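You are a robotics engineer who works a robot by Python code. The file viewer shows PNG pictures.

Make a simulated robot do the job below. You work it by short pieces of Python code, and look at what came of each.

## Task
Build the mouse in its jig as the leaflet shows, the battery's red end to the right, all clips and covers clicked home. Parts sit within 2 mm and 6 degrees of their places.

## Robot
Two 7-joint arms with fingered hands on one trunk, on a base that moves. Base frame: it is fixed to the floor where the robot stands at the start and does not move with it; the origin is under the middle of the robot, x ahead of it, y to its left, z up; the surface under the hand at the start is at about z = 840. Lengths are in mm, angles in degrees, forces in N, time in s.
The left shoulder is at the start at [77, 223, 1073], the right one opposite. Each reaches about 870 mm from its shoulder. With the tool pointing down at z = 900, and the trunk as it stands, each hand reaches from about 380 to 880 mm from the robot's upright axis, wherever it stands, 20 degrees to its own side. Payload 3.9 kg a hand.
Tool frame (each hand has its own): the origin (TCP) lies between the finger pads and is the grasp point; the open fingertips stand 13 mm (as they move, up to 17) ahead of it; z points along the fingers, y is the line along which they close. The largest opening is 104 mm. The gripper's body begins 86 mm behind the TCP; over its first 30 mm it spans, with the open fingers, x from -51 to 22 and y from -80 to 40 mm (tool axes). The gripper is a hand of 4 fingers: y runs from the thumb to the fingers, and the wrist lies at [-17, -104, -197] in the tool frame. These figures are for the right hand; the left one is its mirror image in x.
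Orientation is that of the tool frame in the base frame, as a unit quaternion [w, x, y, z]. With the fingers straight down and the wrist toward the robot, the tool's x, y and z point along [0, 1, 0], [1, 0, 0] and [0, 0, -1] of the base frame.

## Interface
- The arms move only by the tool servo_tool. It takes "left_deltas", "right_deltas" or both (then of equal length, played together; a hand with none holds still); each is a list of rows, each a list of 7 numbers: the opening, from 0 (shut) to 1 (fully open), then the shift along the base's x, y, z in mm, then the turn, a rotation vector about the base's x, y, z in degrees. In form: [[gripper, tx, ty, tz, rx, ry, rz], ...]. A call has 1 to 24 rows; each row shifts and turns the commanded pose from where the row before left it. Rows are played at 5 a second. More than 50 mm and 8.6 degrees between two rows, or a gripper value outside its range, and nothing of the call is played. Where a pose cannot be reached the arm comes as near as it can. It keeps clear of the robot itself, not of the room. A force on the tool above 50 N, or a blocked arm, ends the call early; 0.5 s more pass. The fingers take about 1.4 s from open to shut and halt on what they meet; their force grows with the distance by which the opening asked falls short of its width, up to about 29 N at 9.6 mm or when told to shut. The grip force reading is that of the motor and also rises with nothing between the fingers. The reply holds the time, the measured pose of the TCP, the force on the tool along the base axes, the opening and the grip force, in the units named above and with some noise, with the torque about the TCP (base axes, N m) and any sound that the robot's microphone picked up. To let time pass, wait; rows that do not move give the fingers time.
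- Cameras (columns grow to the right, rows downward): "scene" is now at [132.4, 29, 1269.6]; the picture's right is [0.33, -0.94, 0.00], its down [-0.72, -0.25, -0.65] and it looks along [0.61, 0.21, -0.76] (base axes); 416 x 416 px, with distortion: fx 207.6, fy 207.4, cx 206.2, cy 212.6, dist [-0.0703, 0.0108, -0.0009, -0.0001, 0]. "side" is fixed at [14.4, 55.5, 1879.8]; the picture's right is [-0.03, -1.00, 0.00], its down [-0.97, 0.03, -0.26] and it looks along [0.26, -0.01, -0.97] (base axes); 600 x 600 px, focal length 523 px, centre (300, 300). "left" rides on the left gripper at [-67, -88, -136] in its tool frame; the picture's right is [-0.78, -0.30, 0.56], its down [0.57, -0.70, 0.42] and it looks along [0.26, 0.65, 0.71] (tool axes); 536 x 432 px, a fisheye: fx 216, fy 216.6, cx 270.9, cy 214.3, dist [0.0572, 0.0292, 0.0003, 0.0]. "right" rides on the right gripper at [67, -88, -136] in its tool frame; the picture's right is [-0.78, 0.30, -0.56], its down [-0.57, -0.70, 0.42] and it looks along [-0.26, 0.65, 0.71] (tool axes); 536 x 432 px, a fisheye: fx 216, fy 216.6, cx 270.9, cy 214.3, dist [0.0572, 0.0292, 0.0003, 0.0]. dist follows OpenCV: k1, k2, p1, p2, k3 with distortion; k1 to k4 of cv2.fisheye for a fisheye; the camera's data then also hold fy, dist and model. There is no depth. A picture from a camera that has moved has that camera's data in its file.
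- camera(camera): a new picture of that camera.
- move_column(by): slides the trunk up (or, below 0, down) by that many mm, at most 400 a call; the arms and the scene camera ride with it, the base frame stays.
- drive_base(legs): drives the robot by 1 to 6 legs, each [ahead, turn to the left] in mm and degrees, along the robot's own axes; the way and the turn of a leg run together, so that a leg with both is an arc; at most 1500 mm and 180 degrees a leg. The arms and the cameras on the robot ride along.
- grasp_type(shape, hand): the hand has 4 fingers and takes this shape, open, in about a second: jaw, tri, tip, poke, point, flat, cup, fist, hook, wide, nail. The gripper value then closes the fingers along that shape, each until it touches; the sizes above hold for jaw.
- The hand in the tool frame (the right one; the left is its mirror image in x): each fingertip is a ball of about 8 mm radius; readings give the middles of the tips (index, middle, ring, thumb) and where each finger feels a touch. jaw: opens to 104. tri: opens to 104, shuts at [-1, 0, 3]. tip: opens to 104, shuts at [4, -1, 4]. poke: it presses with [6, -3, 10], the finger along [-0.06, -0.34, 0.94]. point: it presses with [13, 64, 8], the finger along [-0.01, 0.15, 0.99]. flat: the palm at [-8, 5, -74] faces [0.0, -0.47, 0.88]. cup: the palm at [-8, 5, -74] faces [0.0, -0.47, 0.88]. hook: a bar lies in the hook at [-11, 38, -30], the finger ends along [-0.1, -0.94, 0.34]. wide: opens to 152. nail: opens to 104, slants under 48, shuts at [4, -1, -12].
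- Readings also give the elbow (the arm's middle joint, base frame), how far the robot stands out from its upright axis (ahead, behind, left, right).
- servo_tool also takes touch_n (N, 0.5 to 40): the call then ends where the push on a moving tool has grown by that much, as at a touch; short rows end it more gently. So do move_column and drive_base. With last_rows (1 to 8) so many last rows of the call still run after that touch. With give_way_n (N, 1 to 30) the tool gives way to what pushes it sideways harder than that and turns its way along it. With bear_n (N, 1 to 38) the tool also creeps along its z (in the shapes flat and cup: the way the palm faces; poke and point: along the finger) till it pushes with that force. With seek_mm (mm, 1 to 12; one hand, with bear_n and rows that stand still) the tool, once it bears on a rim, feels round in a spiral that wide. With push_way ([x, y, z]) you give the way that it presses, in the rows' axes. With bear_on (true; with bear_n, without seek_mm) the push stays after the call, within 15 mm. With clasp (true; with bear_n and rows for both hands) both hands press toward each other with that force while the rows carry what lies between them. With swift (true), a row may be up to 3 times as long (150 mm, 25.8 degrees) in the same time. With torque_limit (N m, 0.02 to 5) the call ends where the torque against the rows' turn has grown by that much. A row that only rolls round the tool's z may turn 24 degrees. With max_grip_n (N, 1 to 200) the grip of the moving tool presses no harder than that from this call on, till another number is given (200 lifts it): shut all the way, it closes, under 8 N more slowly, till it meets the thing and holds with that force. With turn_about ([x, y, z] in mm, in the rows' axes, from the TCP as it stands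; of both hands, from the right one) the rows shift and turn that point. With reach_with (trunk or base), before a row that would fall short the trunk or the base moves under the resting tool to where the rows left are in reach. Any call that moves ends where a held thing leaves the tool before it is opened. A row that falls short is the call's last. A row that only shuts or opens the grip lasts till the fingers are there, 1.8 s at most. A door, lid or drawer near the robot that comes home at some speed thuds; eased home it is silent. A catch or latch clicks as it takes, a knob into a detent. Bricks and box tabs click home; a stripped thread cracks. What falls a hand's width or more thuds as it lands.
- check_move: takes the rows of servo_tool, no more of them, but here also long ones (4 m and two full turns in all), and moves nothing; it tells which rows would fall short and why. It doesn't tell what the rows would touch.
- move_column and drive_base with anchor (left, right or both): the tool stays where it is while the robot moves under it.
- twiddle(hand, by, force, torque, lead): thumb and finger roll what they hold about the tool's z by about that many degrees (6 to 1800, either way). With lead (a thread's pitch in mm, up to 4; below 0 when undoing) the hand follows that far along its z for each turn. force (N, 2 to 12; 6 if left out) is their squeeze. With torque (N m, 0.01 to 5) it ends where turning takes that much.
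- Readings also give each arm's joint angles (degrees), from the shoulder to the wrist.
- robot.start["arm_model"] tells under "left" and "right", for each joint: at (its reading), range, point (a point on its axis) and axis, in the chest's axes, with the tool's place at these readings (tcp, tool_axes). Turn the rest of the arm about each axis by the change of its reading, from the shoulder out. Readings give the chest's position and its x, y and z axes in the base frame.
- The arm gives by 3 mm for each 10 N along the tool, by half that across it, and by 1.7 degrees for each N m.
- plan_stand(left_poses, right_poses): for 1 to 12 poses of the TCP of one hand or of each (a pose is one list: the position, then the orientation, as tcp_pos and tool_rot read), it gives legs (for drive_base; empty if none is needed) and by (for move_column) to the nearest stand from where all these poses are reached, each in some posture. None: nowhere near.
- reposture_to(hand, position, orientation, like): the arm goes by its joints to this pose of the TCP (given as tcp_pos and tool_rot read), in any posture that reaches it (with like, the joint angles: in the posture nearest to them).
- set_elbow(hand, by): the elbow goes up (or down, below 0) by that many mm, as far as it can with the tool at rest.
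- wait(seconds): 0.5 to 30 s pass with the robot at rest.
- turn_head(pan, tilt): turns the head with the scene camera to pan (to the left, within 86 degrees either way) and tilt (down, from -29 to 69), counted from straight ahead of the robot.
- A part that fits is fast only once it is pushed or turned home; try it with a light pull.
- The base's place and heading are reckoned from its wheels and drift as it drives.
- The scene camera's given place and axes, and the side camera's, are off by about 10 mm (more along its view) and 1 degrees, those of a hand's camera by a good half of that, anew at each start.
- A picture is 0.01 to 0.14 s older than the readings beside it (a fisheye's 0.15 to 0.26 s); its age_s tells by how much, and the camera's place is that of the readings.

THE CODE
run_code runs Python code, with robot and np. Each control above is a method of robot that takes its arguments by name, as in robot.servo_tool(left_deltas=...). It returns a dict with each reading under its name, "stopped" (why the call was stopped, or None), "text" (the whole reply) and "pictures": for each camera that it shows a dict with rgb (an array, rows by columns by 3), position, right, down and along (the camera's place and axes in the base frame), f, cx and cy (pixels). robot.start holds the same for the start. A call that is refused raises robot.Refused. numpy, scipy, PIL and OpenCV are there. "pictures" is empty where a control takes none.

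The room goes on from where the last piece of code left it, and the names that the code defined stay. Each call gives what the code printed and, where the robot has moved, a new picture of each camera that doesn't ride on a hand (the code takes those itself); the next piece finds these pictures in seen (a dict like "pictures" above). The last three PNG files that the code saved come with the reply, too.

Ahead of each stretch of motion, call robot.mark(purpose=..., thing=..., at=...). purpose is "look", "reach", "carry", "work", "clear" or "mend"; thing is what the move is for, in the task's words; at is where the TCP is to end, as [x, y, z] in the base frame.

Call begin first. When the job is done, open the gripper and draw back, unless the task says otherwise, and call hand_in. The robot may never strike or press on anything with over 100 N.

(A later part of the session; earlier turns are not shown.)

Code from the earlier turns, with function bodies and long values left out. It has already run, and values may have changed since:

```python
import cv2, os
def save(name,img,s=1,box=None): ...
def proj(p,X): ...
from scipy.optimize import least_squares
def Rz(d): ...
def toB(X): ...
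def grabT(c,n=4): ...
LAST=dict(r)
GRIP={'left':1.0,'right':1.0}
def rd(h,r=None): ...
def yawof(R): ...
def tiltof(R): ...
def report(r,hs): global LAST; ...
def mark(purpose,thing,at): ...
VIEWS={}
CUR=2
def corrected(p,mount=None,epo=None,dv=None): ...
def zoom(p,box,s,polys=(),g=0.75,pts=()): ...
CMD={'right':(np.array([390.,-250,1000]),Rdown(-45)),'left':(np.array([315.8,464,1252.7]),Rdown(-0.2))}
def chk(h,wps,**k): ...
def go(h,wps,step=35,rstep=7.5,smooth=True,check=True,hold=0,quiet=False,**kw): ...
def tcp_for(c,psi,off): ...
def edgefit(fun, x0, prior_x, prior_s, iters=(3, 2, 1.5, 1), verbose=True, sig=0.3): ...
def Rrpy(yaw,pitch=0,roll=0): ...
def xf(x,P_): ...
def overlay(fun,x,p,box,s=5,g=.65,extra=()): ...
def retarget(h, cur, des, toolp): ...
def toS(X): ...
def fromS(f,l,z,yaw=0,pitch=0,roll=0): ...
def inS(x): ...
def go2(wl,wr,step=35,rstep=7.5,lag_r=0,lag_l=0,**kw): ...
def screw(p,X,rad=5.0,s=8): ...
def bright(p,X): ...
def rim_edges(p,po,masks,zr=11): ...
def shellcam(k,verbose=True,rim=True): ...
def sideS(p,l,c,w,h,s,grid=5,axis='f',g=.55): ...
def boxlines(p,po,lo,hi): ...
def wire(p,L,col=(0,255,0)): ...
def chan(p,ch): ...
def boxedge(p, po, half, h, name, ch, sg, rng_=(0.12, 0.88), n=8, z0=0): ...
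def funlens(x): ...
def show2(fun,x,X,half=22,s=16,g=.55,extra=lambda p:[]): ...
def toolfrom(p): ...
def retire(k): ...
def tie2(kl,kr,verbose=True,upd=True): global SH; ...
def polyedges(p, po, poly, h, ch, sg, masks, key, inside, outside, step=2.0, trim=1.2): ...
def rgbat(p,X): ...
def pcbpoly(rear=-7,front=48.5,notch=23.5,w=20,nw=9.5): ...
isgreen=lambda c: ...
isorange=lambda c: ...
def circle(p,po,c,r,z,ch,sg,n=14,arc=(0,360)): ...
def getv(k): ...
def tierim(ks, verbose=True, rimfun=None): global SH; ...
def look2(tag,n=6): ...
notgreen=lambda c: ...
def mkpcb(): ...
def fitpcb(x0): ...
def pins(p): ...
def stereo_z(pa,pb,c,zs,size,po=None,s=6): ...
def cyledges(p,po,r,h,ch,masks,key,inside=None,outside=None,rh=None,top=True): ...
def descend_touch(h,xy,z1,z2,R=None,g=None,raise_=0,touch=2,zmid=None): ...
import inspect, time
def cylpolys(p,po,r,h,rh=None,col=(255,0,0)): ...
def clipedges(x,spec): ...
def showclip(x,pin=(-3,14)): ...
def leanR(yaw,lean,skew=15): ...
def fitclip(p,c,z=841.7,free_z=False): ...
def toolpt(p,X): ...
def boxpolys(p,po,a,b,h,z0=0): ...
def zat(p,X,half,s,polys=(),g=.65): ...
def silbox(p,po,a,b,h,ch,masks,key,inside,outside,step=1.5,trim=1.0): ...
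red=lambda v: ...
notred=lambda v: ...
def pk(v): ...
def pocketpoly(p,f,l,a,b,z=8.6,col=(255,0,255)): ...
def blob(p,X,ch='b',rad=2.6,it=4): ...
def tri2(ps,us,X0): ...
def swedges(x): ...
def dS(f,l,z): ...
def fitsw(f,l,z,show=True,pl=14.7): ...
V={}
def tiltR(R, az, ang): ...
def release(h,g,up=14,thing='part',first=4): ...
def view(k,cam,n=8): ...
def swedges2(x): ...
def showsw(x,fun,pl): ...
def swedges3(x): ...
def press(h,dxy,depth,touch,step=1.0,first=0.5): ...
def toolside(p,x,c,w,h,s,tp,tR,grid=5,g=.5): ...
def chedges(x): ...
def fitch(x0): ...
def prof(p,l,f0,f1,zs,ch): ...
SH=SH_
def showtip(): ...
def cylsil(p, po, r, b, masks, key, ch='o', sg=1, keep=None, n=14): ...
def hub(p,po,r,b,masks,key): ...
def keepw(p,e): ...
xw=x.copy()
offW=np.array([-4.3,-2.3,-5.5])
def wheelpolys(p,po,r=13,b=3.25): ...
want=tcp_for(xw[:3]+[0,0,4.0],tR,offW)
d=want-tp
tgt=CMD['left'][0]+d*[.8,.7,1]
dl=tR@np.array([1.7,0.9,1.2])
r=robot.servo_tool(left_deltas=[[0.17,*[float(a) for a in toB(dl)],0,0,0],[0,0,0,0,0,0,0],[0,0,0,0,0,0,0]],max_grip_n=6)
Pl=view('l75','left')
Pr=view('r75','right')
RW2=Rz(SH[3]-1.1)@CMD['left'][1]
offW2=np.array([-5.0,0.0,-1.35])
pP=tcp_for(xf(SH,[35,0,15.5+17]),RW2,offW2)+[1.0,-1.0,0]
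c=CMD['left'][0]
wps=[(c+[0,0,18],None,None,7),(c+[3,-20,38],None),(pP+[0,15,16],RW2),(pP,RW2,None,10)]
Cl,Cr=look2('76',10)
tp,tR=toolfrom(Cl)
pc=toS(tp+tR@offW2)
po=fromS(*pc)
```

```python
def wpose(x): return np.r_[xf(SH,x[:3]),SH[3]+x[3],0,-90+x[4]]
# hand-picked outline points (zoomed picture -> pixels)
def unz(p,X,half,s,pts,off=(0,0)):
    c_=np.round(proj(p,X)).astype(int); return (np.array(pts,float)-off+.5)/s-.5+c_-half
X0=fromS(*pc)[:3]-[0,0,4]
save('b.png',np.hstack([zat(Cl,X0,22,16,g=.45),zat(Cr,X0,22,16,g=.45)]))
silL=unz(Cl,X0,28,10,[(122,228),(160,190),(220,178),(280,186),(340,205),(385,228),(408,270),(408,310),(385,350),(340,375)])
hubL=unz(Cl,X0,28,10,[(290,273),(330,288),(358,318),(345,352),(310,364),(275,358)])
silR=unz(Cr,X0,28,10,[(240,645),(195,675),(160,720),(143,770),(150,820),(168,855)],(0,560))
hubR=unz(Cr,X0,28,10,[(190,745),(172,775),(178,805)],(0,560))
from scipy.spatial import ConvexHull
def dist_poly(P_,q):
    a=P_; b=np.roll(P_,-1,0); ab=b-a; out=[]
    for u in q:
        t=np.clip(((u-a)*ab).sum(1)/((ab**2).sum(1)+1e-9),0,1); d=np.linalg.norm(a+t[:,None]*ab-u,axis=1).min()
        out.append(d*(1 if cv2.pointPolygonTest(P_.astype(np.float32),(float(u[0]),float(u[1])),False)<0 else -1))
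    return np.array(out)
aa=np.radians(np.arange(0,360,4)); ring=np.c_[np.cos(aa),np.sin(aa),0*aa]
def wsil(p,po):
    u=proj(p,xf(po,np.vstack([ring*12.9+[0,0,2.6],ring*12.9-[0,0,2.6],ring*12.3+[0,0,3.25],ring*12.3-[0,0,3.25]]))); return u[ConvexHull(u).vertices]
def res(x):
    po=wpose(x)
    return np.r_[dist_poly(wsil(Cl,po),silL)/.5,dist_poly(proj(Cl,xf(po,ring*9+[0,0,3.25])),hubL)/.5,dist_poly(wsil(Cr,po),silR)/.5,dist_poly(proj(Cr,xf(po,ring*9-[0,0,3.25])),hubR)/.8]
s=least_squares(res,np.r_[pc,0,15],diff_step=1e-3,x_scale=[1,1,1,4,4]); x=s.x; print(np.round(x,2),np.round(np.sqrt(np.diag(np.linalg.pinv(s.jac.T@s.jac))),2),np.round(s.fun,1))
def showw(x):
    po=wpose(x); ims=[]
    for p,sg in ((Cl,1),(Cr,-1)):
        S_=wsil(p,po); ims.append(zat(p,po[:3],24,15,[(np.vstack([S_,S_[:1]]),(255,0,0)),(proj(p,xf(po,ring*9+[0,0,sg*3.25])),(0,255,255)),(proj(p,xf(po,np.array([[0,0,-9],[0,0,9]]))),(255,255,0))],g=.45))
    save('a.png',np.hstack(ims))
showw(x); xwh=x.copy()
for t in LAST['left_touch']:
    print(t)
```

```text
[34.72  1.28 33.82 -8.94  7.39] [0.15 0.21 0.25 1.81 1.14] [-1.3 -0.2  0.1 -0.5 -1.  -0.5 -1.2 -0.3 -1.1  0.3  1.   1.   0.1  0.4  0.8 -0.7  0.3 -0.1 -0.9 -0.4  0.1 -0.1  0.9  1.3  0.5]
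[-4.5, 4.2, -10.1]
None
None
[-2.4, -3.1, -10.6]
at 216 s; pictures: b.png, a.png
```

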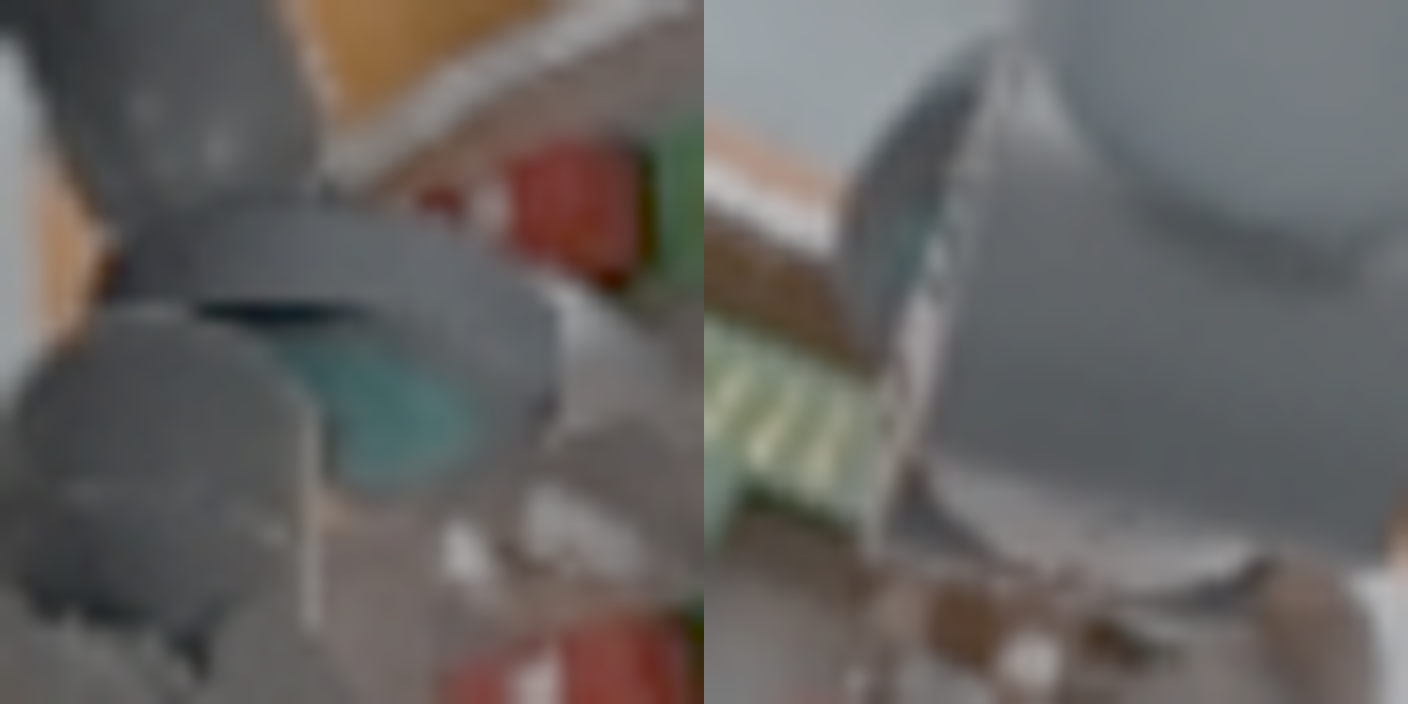

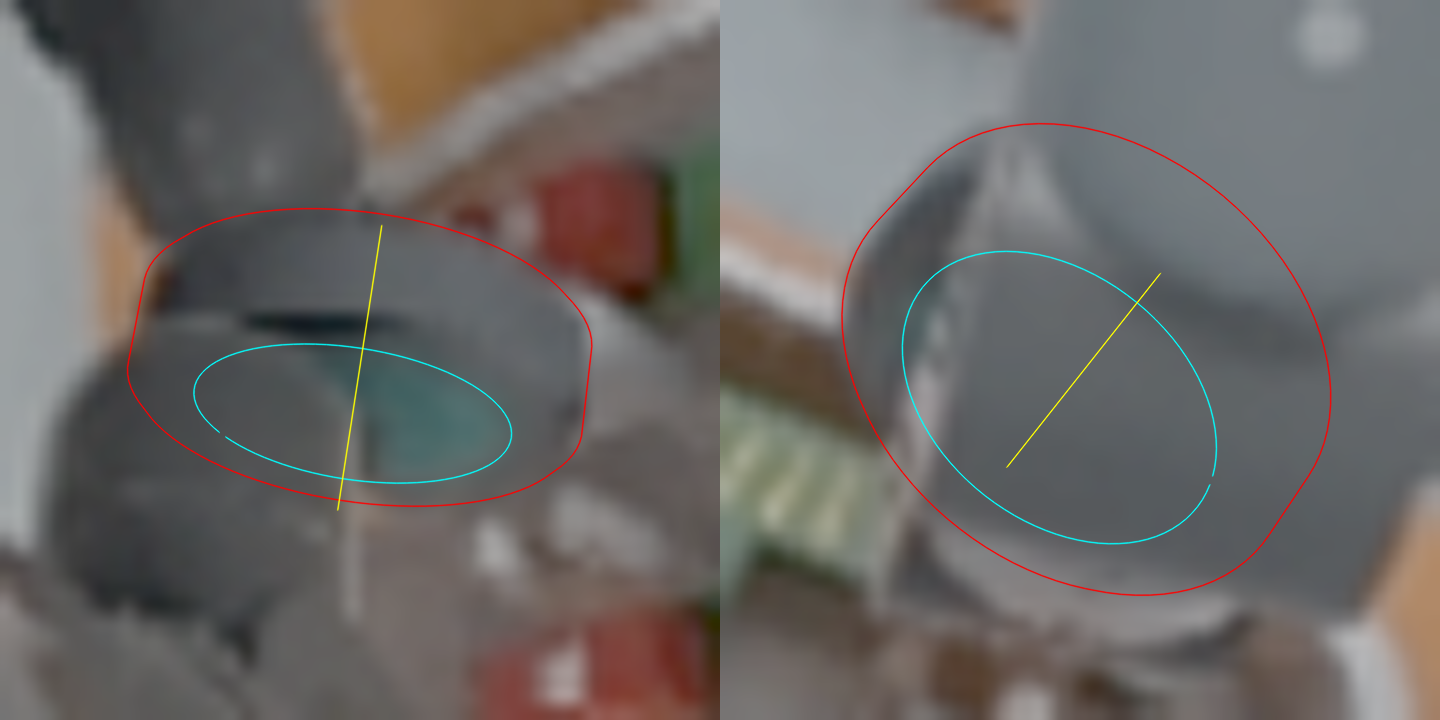

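```python
tp,tR=toolfrom(Cl)
cur=fromS(*xwh[:3],xwh[3],0,xwh[4]-.5); des=fromS(35,0,32.5)
p1,R1=retarget('left',cur,des,tp); print(p1-CMD['left'][0],yawof(R1),tiltof(R1))
wt=tR.T@(cur[:3]-tp); wR=tR.T@Rrpy(*cur[3:])
mark('carry','wheel',p1-[0,0,17])
r=go('left',[(p1,R1,None,3),(p1-[0,0,7],None,None,3)],rstep=4,hold=3,touch_n=1.5)
Cl,Cr=look2('77',10)
tp,tR=toolfrom(Cl); pc=toS(tp+tR@wt); Rr=Rz(-SH[3])@tR@wR; print(pc,np.degrees(np.arctan2(-Rr[0,1],Rr[1,1])),np.degrees(np.arcsin(Rr[2,1])))
showw(np.r_[pc,np.degrees(np.arctan2(-Rr[0,1],Rr[1,1])),np.degrees(np.arcsin(Rr[2,1]))+.5])
```

```text
[ 0.13139003 -0.70170093 -1.47023513] -64.37289152011387 [ 0.06 -6.89]
left t=218.3 p=[384.2  38.7 872. ] cam-p=[385.1  37.8 872. ] yaw -64.2 tilt [ 0.08 -7.1 ] F=[-0.7 -0.2 -0.6] M=[ 0.01 -0.    0.02] w=2.4 gf=5.9 q [  88   43 -104  110   49  -20   51] elb [ 246  460 1200] chest z 1167.6
  >> left_mean force: [0.31, -0.07, 0.02]
  >> left_touch: [[-5.2, 3.9, -10.9], -, -, [-3.2, -3.1, -11.1]]
  >> right_mean force: [-0.05, -0.1, -0.01]
  >> left joints allow a turn about the tool's z of: [10.0, -150.0]
   cmd [385.5  36.1 871.8] out [388.0, 528.0]
l77 dv [-1.23  0.38  0.89 -0.01 -0.03  0.05] 12 ['sNL', 'sNR', 'tNR']
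r77 dv [-0.76 -0.15  0.43 -0.03  0.01 -0.03] 36 ['sFR']
tie [[0.03, 0.71, -0.37], [-0.05, -0.8, 0.25]] [54, 63, 117, 38, 60, 127] shell [-0.2   0.5   0.84 -0.77]
[35.05  0.62 24.82] 0.13979755836299984 -0.17574782211281662
at 218 s; pictures: scene, side, a.png
```

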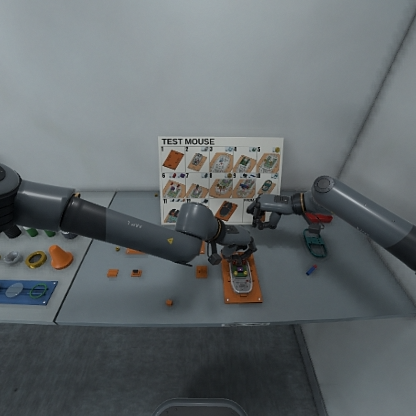

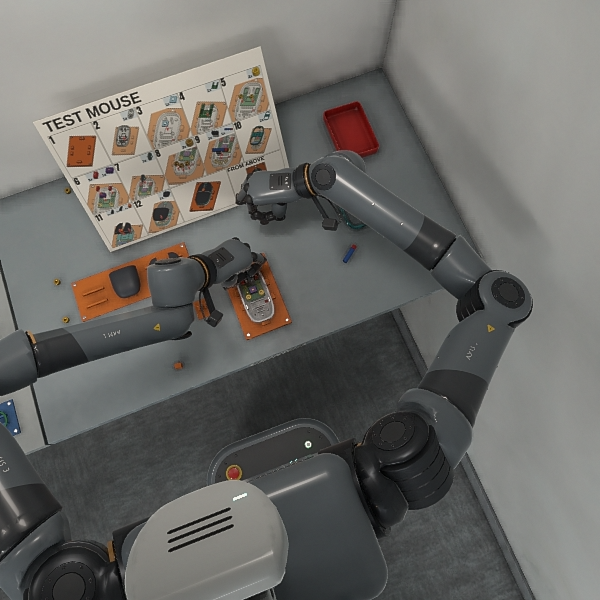

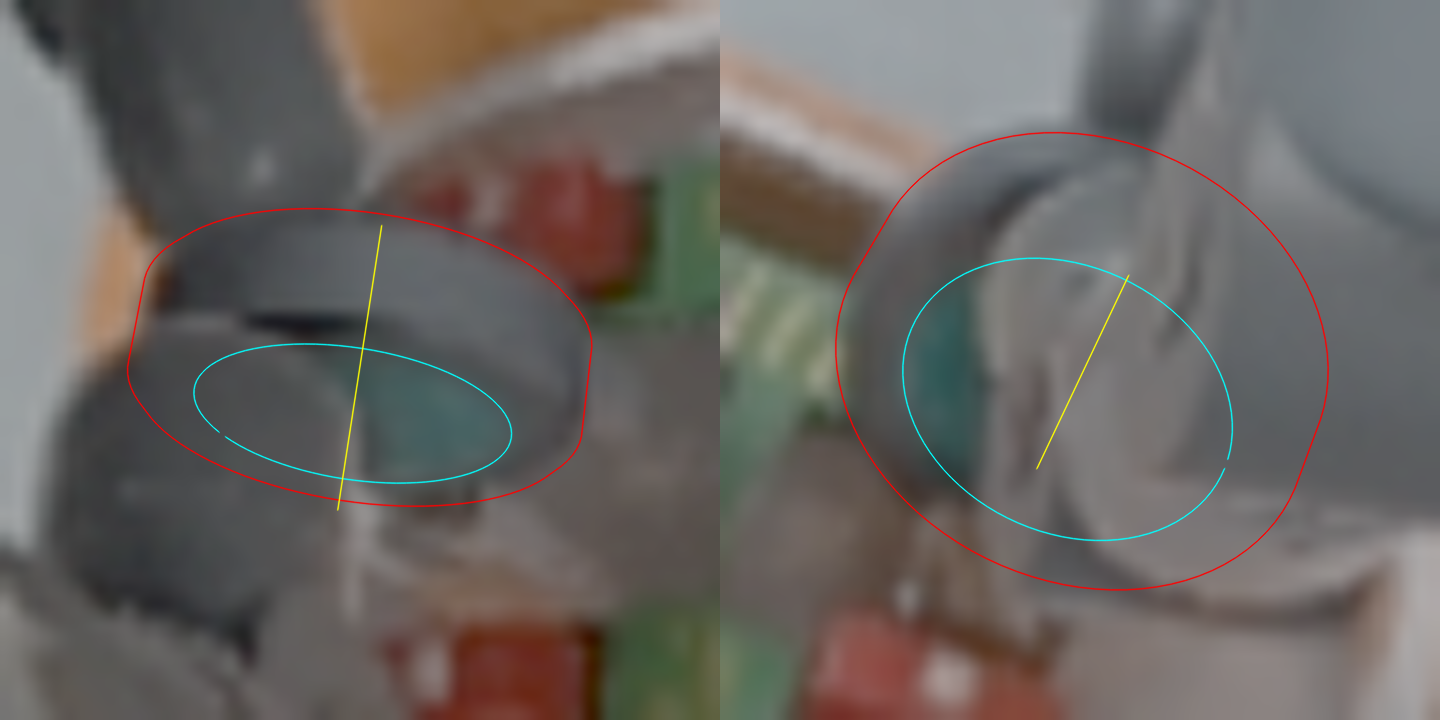

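```python
mark('work','wheel',CMD['left'][0]+dS(-.4,-.6,-9.5))
r=press('left',(-.4,-.6),14,4.5,step=1.5,first=1.5)
time.sleep(.3)
Cl,Cr=look2('78',10)
tp,tR=toolfrom(Cl); pc=toS(tp+tR@wt); Rr=Rz(-SH[3])@tR@wR; print(pc)
showw(np.r_[pc,np.degrees(np.arctan2(-Rr[0,1],Rr[1,1])),np.degrees(np.arcsin(Rr[2,1]))+.5])
```

```text
left t=220.5 p=[384.7  37.8 865.7] cam-p=[385.2  38.2 867.1] yaw -64.1 tilt [ 0.25 -7.02] F=[ 0.5 -0.8  2. ] M=[ 0.05 -0.02  0.02] w=2.5 gf=6.6 q [  87   42 -104  109   48  -21   51] elb [ 248  465 1194] chest z 1167.5
  >> left_touch: [[-5.9, 4.4, -10.9], -, -, [-3.4, -3.1, -9.1]]
  >> left joints allow a turn about the tool's z of: [10.0, -150.0]
  >> stopped in row 8 (left hand): the force on the tool changed by as much as was asked; the commanded pose now lies on the row's line, as far along as the tool got
  STOPPED: stopped in row 8 (left hand): the force on the tool changed by as much as was asked; the commanded pose now lies on the row's line, as far along as the tool got
   cmd [384.7  37.8 865.7] out [387.0, 528.0]
sank -6.3
l78 dv [-1.78 -1.14  1.03 -0.04  0.07 -0.05] 13 ['batt', 'sNL', 'sNR', 'tNR']
r78 dv [-0.61 -0.31  0.15 -0.03  0.03 -0.06] 36 ['sFR']
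tie [[0.07, 1.01, -0.25], [0.06, -0.72, 0.3]] [52, 61, 113, 34, 48, 112] shell [-0.27  0.36  0.84 -0.81]
[34.21 -0.54 19.99]
at 220 s; pictures: scene, side, a.png
```

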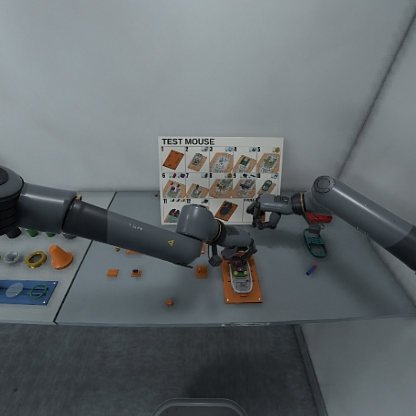

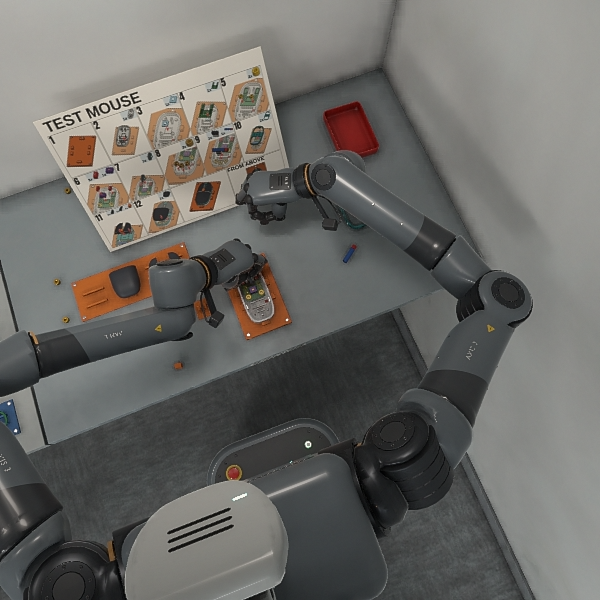

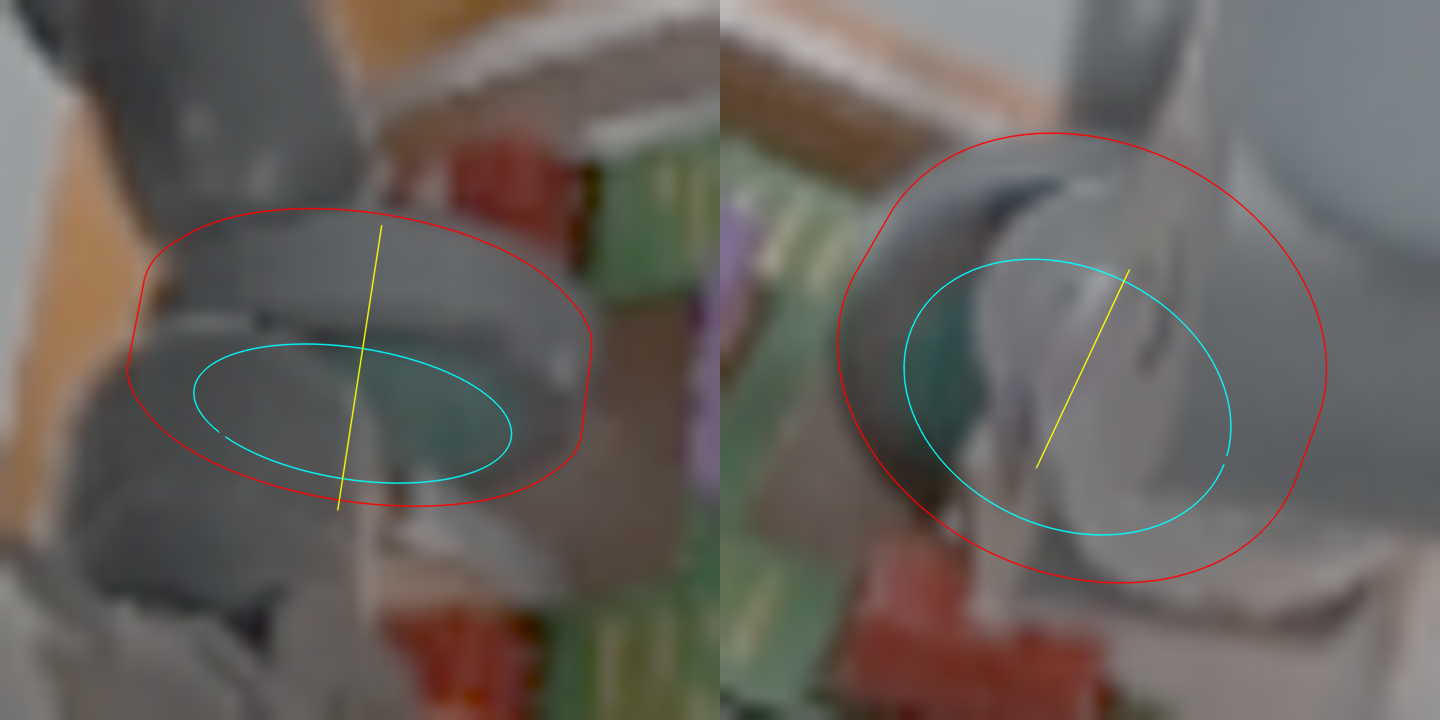

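```python
r=robot.wait(seconds=0.5); report(r,['left'])
Cl,Cr=look2('79',12)
tp,tR=toolfrom(Cl); pc=toS(tp+tR@wt); print(pc)
def wedges(x):
    po=wpose(x)
    def arc(p,r,z,a0,a1,ch,sg,n=8): return circle(p,po,(0,0),r,z,ch,sg,n,(a0,a1))
    # local angle: 0 = forward, 90 = down, 180 = back, 270 = up
    return [arc(Cl,9,3.25,130,250,'t',-1,12),arc(Cl,12.7,-2.9,180,225,'r',1,5),arc(Cr,9,-3.25,150,215,'t',-1,8),arc(Cr,12.8,-2.8,150,195,'y',1,6),arc(Cr,12.8,2.8,205,262,'y',1,8)]
x0=np.r_[pc,0,0]; x=edgefit(wedges,x0,x0,np.array([1,1,1,5,5]),iters=(2,1.5,1)); xwh=x.copy(); showw(x)
ims=[]
for p in (Cl,Cr):
    c_=np.round(proj(p,xf(SH,x[:3]-[0,0,3]))).astype(int); box=np.array([c_[0]-24,c_[1]-24,c_[0]+24,c_[1]+24])
    br=[(proj(p,xf(SH,np.array([[30.5,s*l_,8],[30.5,s*l_,17.5],[32.7,s*l_,17.5],[32.7,s*l_,13.7],[37.4,s*l_,13.7],[37.4,s*l_,17.5],[39.5,s*l_,17.5],[39.5,s*l_,8]]))),(255,0,255)) for s in ((1,) if p is Cl else (-1,)) for l_ in (8.5,)]
    ims.append(overlay(wedges,x,p,box,15,.45,br))
save('b.png',np.hstack(ims))
E=corrected(getv('r73')); SH_=SH.copy(); E1,E2=tierim(['l73','r73'])
save('c.png',np.vstack([np.hstack([sideS(E2,l_,(35,14),24,18,28,grid=2) for l_ in (-8.5,5.5)]),np.hstack([sideS(E1,l_,(35,14),24,18,28,grid=2) for l_ in (8.5,-5.5)])])); SH=SH_
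```

```text
left t=221.0 p=[384.8  37.7 865.7] cam-p=[385.2  38.2 867. ] yaw -64.1 tilt [ 0.24 -7.02] F=[-0.3  0.2  2.2] M=[-0.    0.02  0.03] w=2.5 gf=5.6 q [  87   42 -104  109   48  -21   51] elb [ 248  465 1194] chest z 1167.6
  >> left_mean force: [-0.27, 0.25, 1.58]
  >> left_touch: [[-6.0, 3.7, -11.3], -, -, [-4.1, -3.6, -8.7]]
  >> right_mean force: [0.28, 0.06, -0.43]
l79 dv [-1.99 -1.01  1.12 -0.03  0.05 -0.05] 13 ['batt', 'sNL', 'sNR', 'tNR']
r79 dv [-0.79 -0.22  0.44 -0.02  0.02 -0.04] 36 ['sFR']
tie [[0.03, 0.8, -0.19], [-0.12, -0.82, 0.21]] [52, 61, 113, 34, 46, 110] shell [-0.23  0.36  0.84 -0.8 ]
[34.04 -0.47 20.06]
x [33.62 -0.46 19.96  3.17  0.92] 
sd [0.13 0.36 0.2  1.71 2.21]
edges [(10, 12, 0.11), (5, 5, 0.13), (8, 8, 0.13), (6, 6, 0.13), (3, 8, 0.14)]
tie [[-0.31, 1.22, -0.14], [-0.02, -0.83, 0.13]] [40, 70, 139, 60, 63, 151] shell [-0.06  0.16  0.84 -0.82]
at 221 s; pictures: scene, side, a.png, b.png, c.png
```

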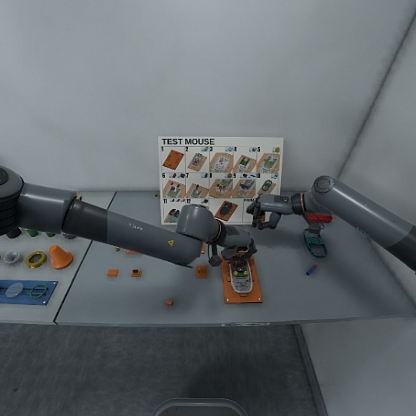

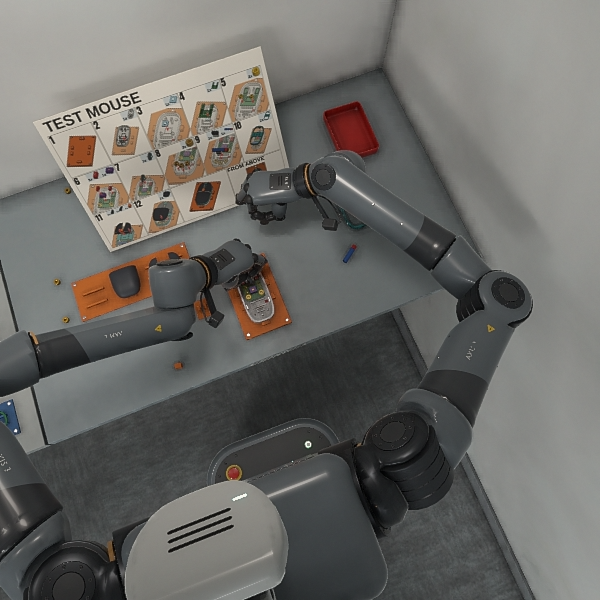

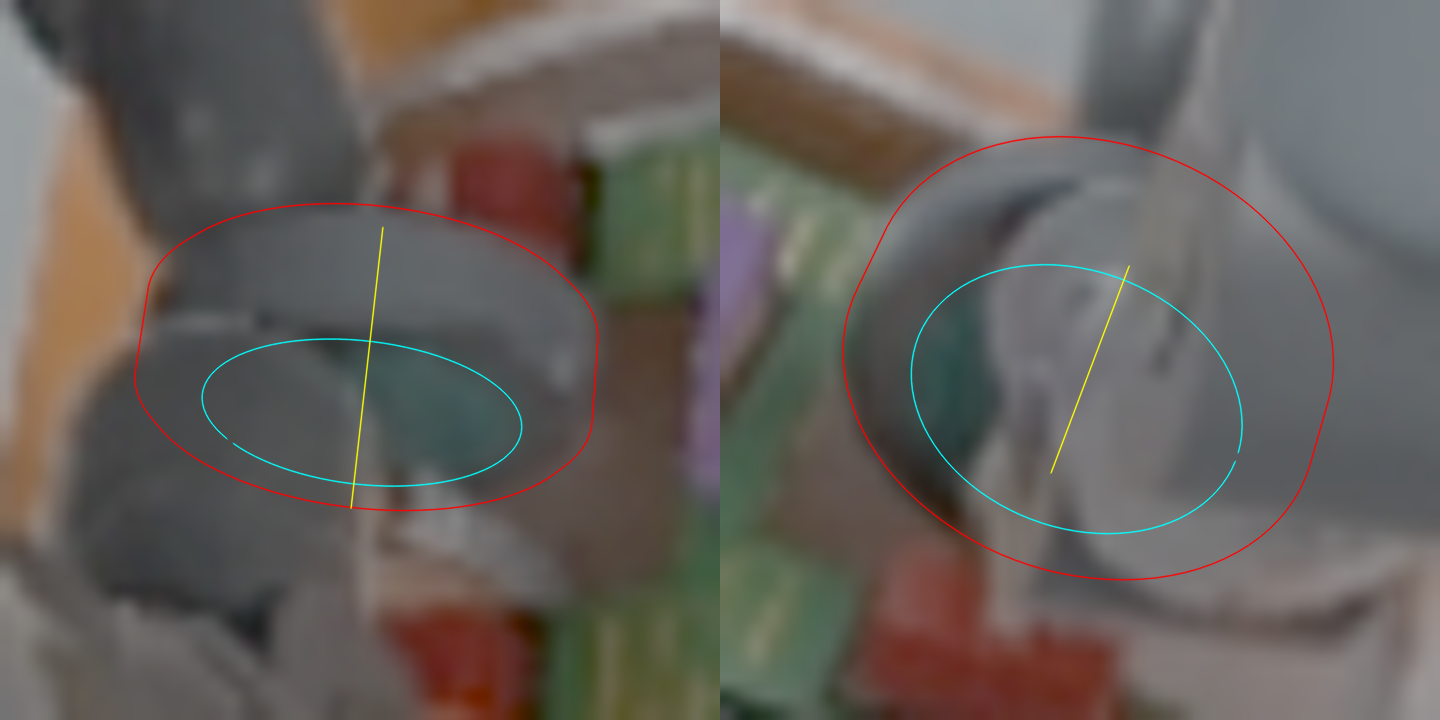

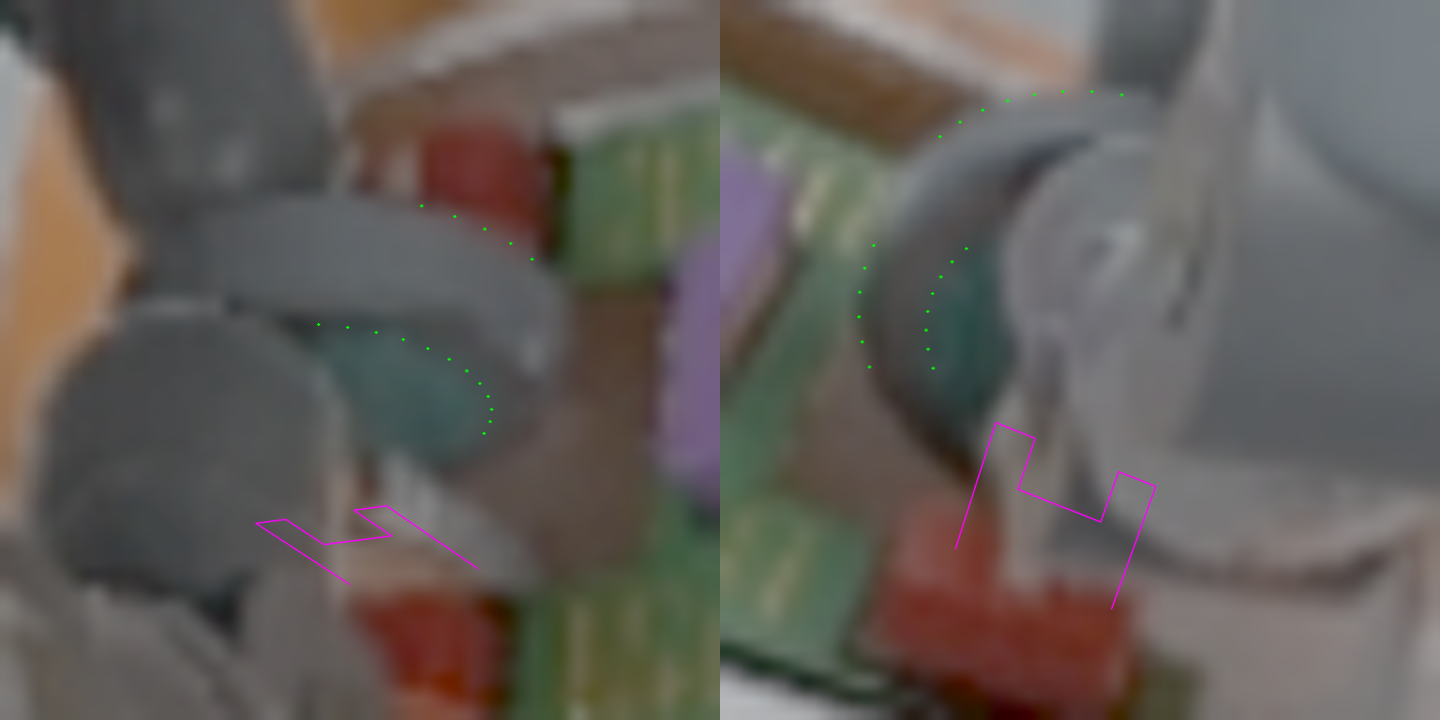

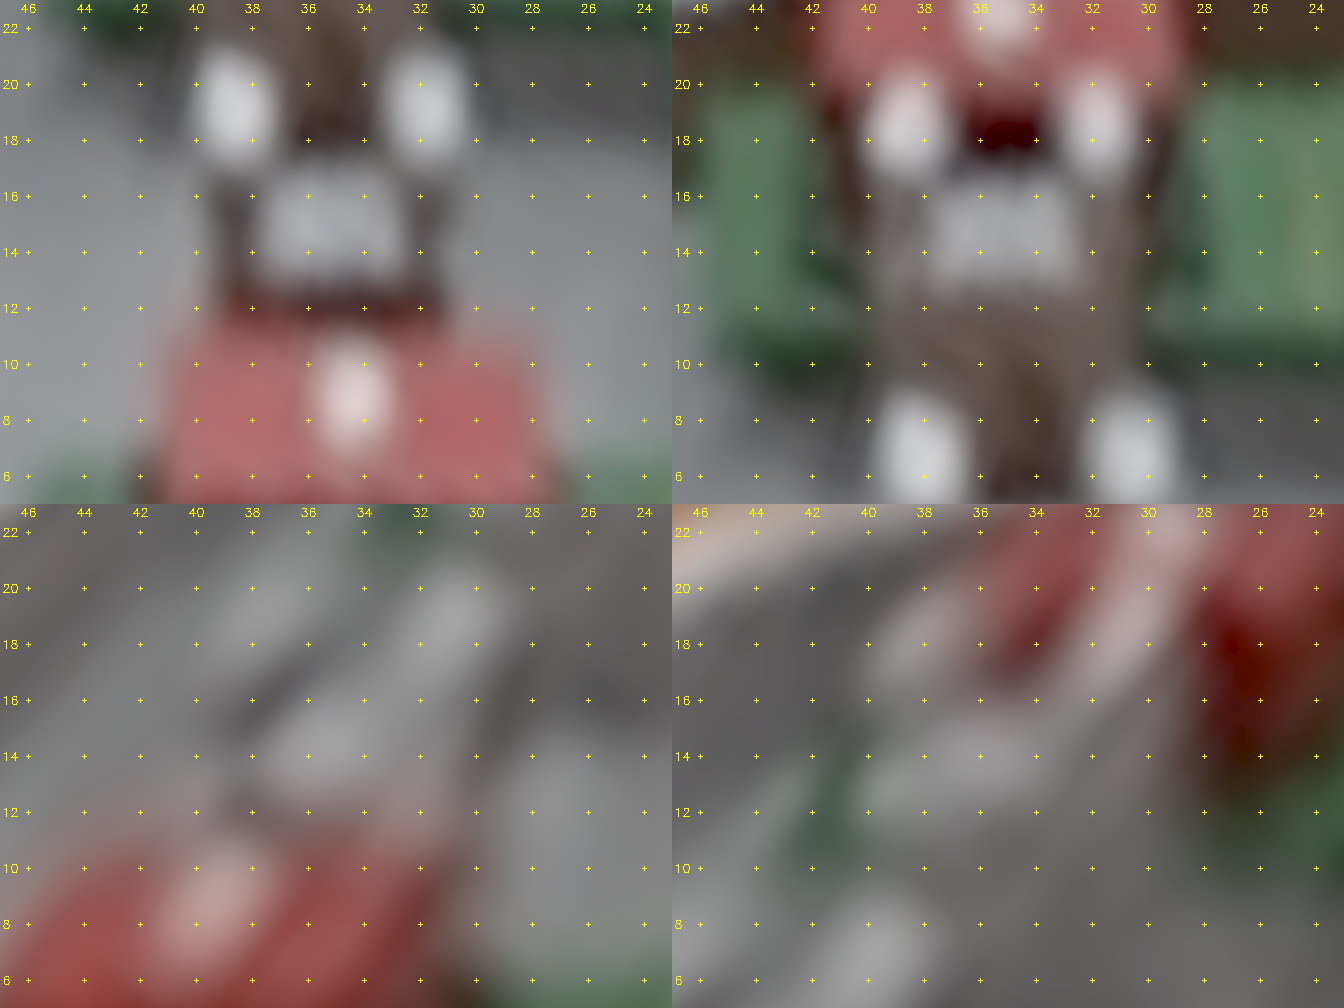

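```python
c,R=CMD['left']; c=c.copy(); z0=rd('left')[0][2]
d=dS(1.4,.3,0)
mark('work','wheel',c+d-[0,0,5])
r=go('left',[(c+d*.5+[0,0,1.3],None,None,2),(c+d+[0,0,1.0],None,None,2),(c+d-[0,0,9],None,None,1.25)],smooth=False,touch_n=4.5)
CMD['left']=(np.r_[(c+d)[:2],CMD['left'][0][2]],R); print('sank',rd('left')[0][2]-z0)
r=robot.wait(seconds=0.5); report(r,['left'])
Cl,Cr=look2('80',10)
tp,tR=toolfrom(Cl); pc=toS(tp+tR@wt); print(pc)
x0=np.r_[pc,0,0]; x=edgefit(wedges,x0,x0,np.array([1,1,1,5,5]),iters=(2,1.5,1)); xwh=x.copy(); showw(x)
```

```text
left t=223.4 p=[385.1  38.  862.1] cam-p=[385.6  36.8 863.8] yaw -64.1 tilt [ 0.23 -7.05] F=[-0.9  0.1  2.3] M=[ 0.04 -0.03 -0.03] w=2.5 gf=5.8 q [  87   42 -104  109   48  -20   51] elb [ 246  463 1192] chest z 1167.5
  >> left_touch: [[-5.2, 4.0, -9.6], -, -, [-3.3, -4.2, -8.3]]
  >> left joints allow a turn about the tool's z of: [10.0, -150.0]
  >> stopped in row 9 (left hand): the force on the tool changed by as much as was asked; the commanded pose now lies on the row's line, as far along as the tool got
  STOPPED: stopped in row 9 (left hand): the force on the tool changed by as much as was asked; the commanded pose now lies on the row's line, as far along as the tool got
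   cmd [385.1  38.  862.1] out [387.0, 528.0]
sank -3.6000000000000227
left t=223.9 p=[385.1  38.  862.1] cam-p=[385.6  36.7 863.8] yaw -64.1 tilt [ 0.22 -7.06] F=[0.6 0.2 1.9] M=[ 0.01 -0.   -0.02] w=2.5 gf=6.1 q [  87   42 -104  109   48  -20   51] elb [ 246  463 1192] chest z 1167.6
  >> left_mean force: [-0.16, 0.12, 1.43]
  >> left_touch: [[-5.0, 3.4, -8.4], -, -, [-3.4, -3.9, -7.7]]
  >> right_mean force: [0.03, -0.26, -0.27]
l80 dv [-1.08  1.15  0.49 -0.01  0.03 -0.05] 11 ['sNL', 'sNR', 'tNR']
r80 dv [-0.86 -0.21  0.43 -0.02  0.02 -0.04] 36 ['sFR']
tie [[-0.16, 1.42, -0.09], [-0.02, -0.52, 0.49]] [53, 51, 104, 39, 46, 104] shell [-0.15 -0.08  0.84  0.45]
[35.22  0.11 16.34]
x [35.21  0.61 16.68  4.63 -1.74] 
sd [0.16 0.42 0.26 1.96 2.44]
edges [(9, 12, 0.11), (4, 5, 0.22), (6, 8, 0.14), (6, 6, 0.21), (3, 8, 0.73)]
at 224 s; pictures: scene, side, a.png
```

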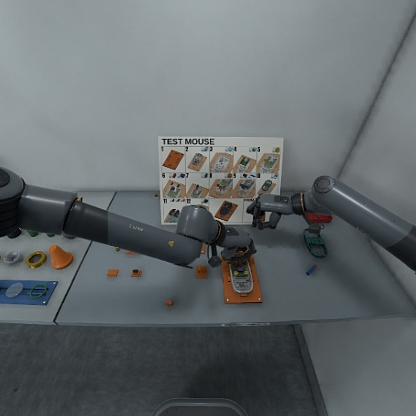

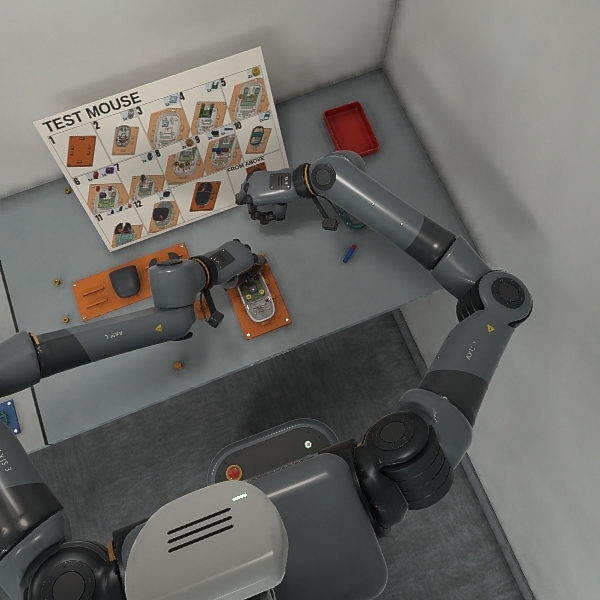

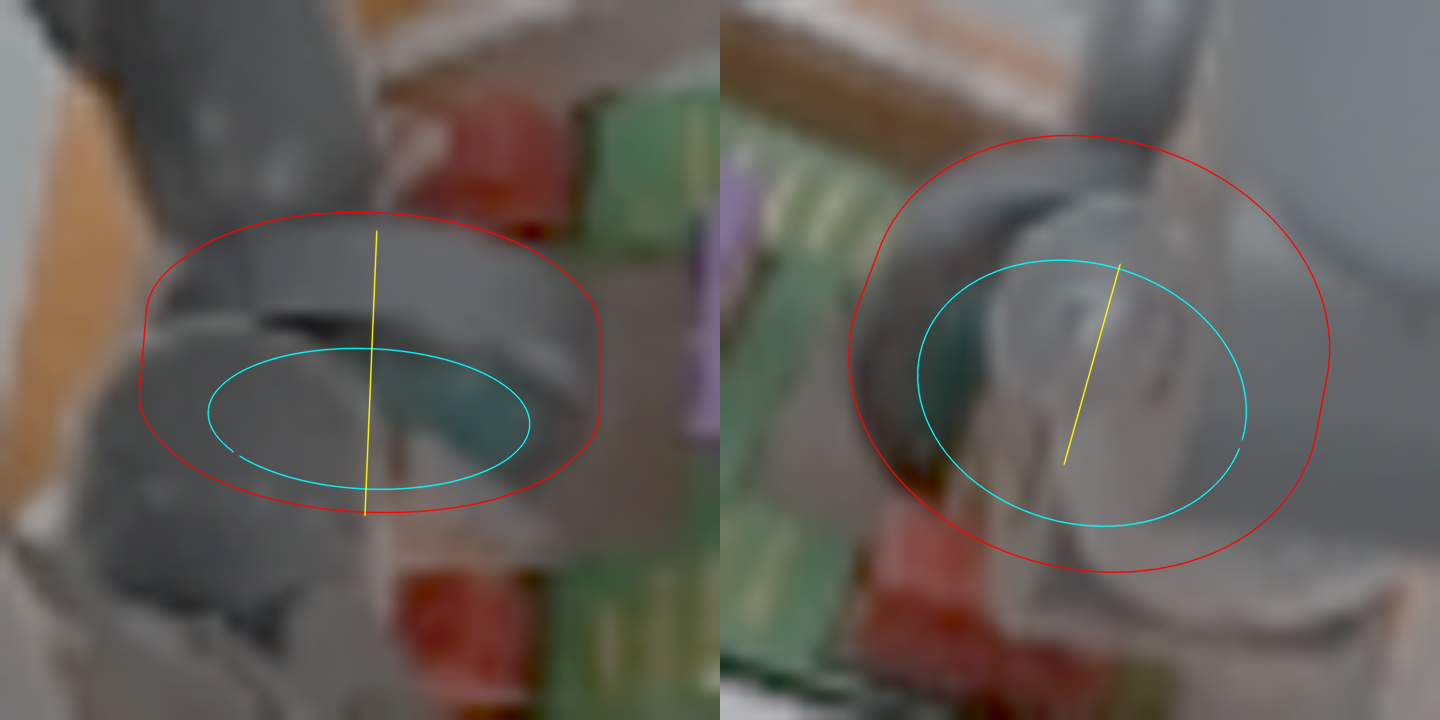

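```python
c,R=CMD['left']; z0=rd('left')[0][2]
mark('work','wheel',c-[0,0,1.5])
r=robot.servo_tool(left_deltas=[[0,0,0,-1,0,0,0]]*7,touch_n=7); report(r,['left']); print('sank',rd('left')[0][2]-z0)
CMD['left']=(np.r_[c[:2],rd('left')[0][2]],R)
time.sleep(.4)
Cl,Cr=look2('81',10)
tp,tR=toolfrom(Cl); pc=toS(tp+tR@wt); print(pc,r['left_fingertips'][::3])
x0=np.r_[pc,0,0]; x=edgefit(wedges,x0,x0,np.array([1,1,1,5,5]),iters=(2,1.5,1)); xwh=x.copy(); showw(x)
```

```text
left t=225.5 p=[384.8  38.1 862. ] cam-p=[385.3  36.8 863.7] yaw -64.1 tilt [ 0.23 -7.05] F=[0.2 0.3 2.2] M=[0.01 0.02 0.01] w=2.6 gf=5.8 q [  87   42 -104  109   48  -21   51] elb [ 247  463 1192] chest z 1167.5
  >> left_touch: [[-4.7, 3.6, -9.2], -, -, [-3.8, -4.1, -9.1]]
  >> left joints allow a turn about the tool's z of: [10.0, -150.0]
  >> stopped in row 6 (left hand): the force on the tool changed by as much as was asked; the commanded pose now lies on the row's line, as far along as the tool got
  STOPPED: stopped in row 6 (left hand): the force on the tool changed by as much as was asked; the commanded pose now lies on the row's line, as far along as the tool got
sank -0.10000000000002274
l81 dv [-0.91  0.92  0.36  0.01  0.02 -0.06] 12 ['sNL', 'sNR', 'tNR']
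r81 dv [-0.46 -0.46 -0.05 -0.02  0.03 -0.04] 36 ['sFR']
tie [[0.03, 1.06, 0.09], [0.09, -0.86, 0.49]] [53, 53, 106, 40, 50, 108] shell [-0.21 -0.19  0.84  0.42]
[35.22  0.12 16.28] [[-7.9, 8.0, -10.5], [0.1, -9.1, -13.5]]
x [35.3   0.31 16.09  2.47 -1.43] 
sd [0.16 0.45 0.31 2.14 2.42]
edges [(9, 12, 0.1), (3, 5, 0.22), (6, 8, 0.06), (6, 6, 0.32), (2, 8, 1.12)]
at 226 s; pictures: scene, side, a.png
```

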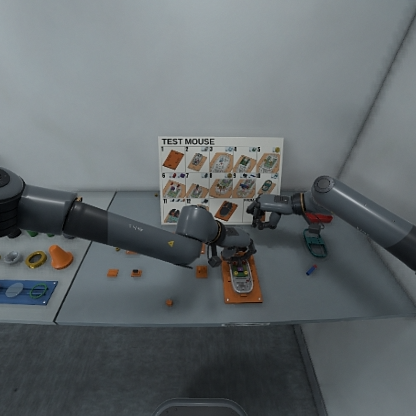

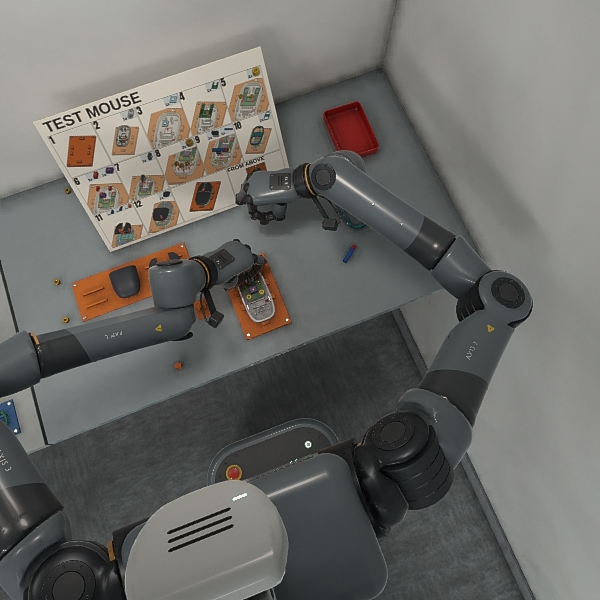

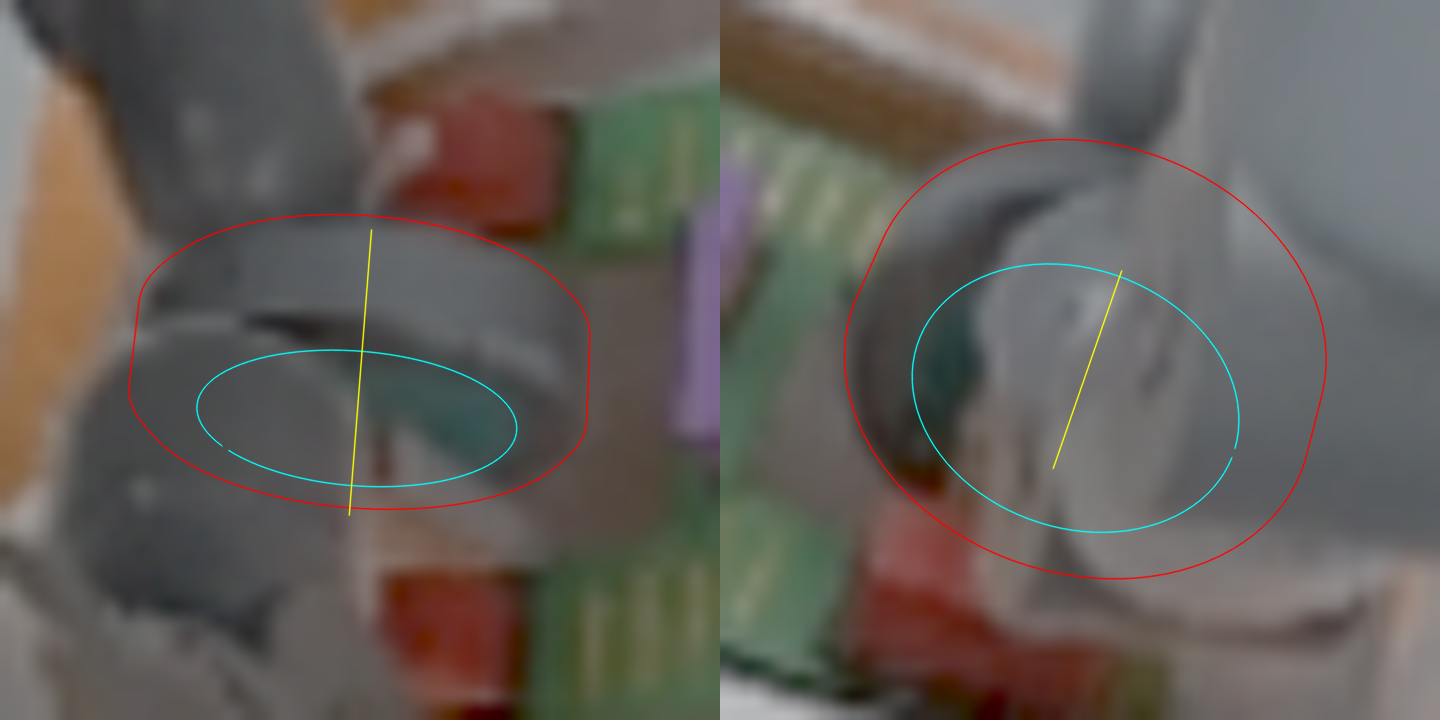

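```python
Wt=[np.array([440,417,845.]),np.array([530,412,845.]),np.array([720,350,845.])]
allv=[(k,corrected(VIEWS[k])) for k in VIEWS]+[(k,corrected(V[k])) for k in ('l73','l74','l76','l79','r53','r73') if k in V]
s_=grabT('side',6); s_['ep']=CUR; allv.append(('side',corrected(s_)))
rows_=[]
for c in Wt:
    cand=[]
    for k,v in allv:
        u=proj(v,c); d=np.linalg.norm(v['position']-c); H,W=v['rgb'].shape[:2]
        if 12<u[0]<W-12 and 12<u[1]<H-12 and (c-v['position'])@v['along']>0.3*d:
            iu=np.round(u).astype(int); w=chan(v,'w')[iu[1]-5:iu[1]+6,iu[0]-5:iu[0]+6]
            if w.max()>12: cand.append((d/v['f'],k,v))
    cand.sort(key=lambda a:a[0]); ims=[]
    for _,k,v in cand[:6]:
        im=zat(v,c,12,10,cylpolys(v,np.r_[c[:2],845.2,0,0,0],5.5,7)) if v['rgb'].shape[1]==536 else zoom(v,np.r_[np.round(proj(v,c))-12,np.round(proj(v,c))+12].astype(int),10,cylpolys(v,np.r_[c[:2],845.2,0,0,0],5.5,7))
        cv2.putText(im,k,(3,14),0,.5,(255,255,0),1); ims.append(im)
    while len(ims)<6: ims.append(np.zeros((240,240,3),np.uint8))
    rows_.append(np.hstack(ims))
save('a.png',np.vstack(rows_))
```

```text
at 226 s; pictures: a.png
```

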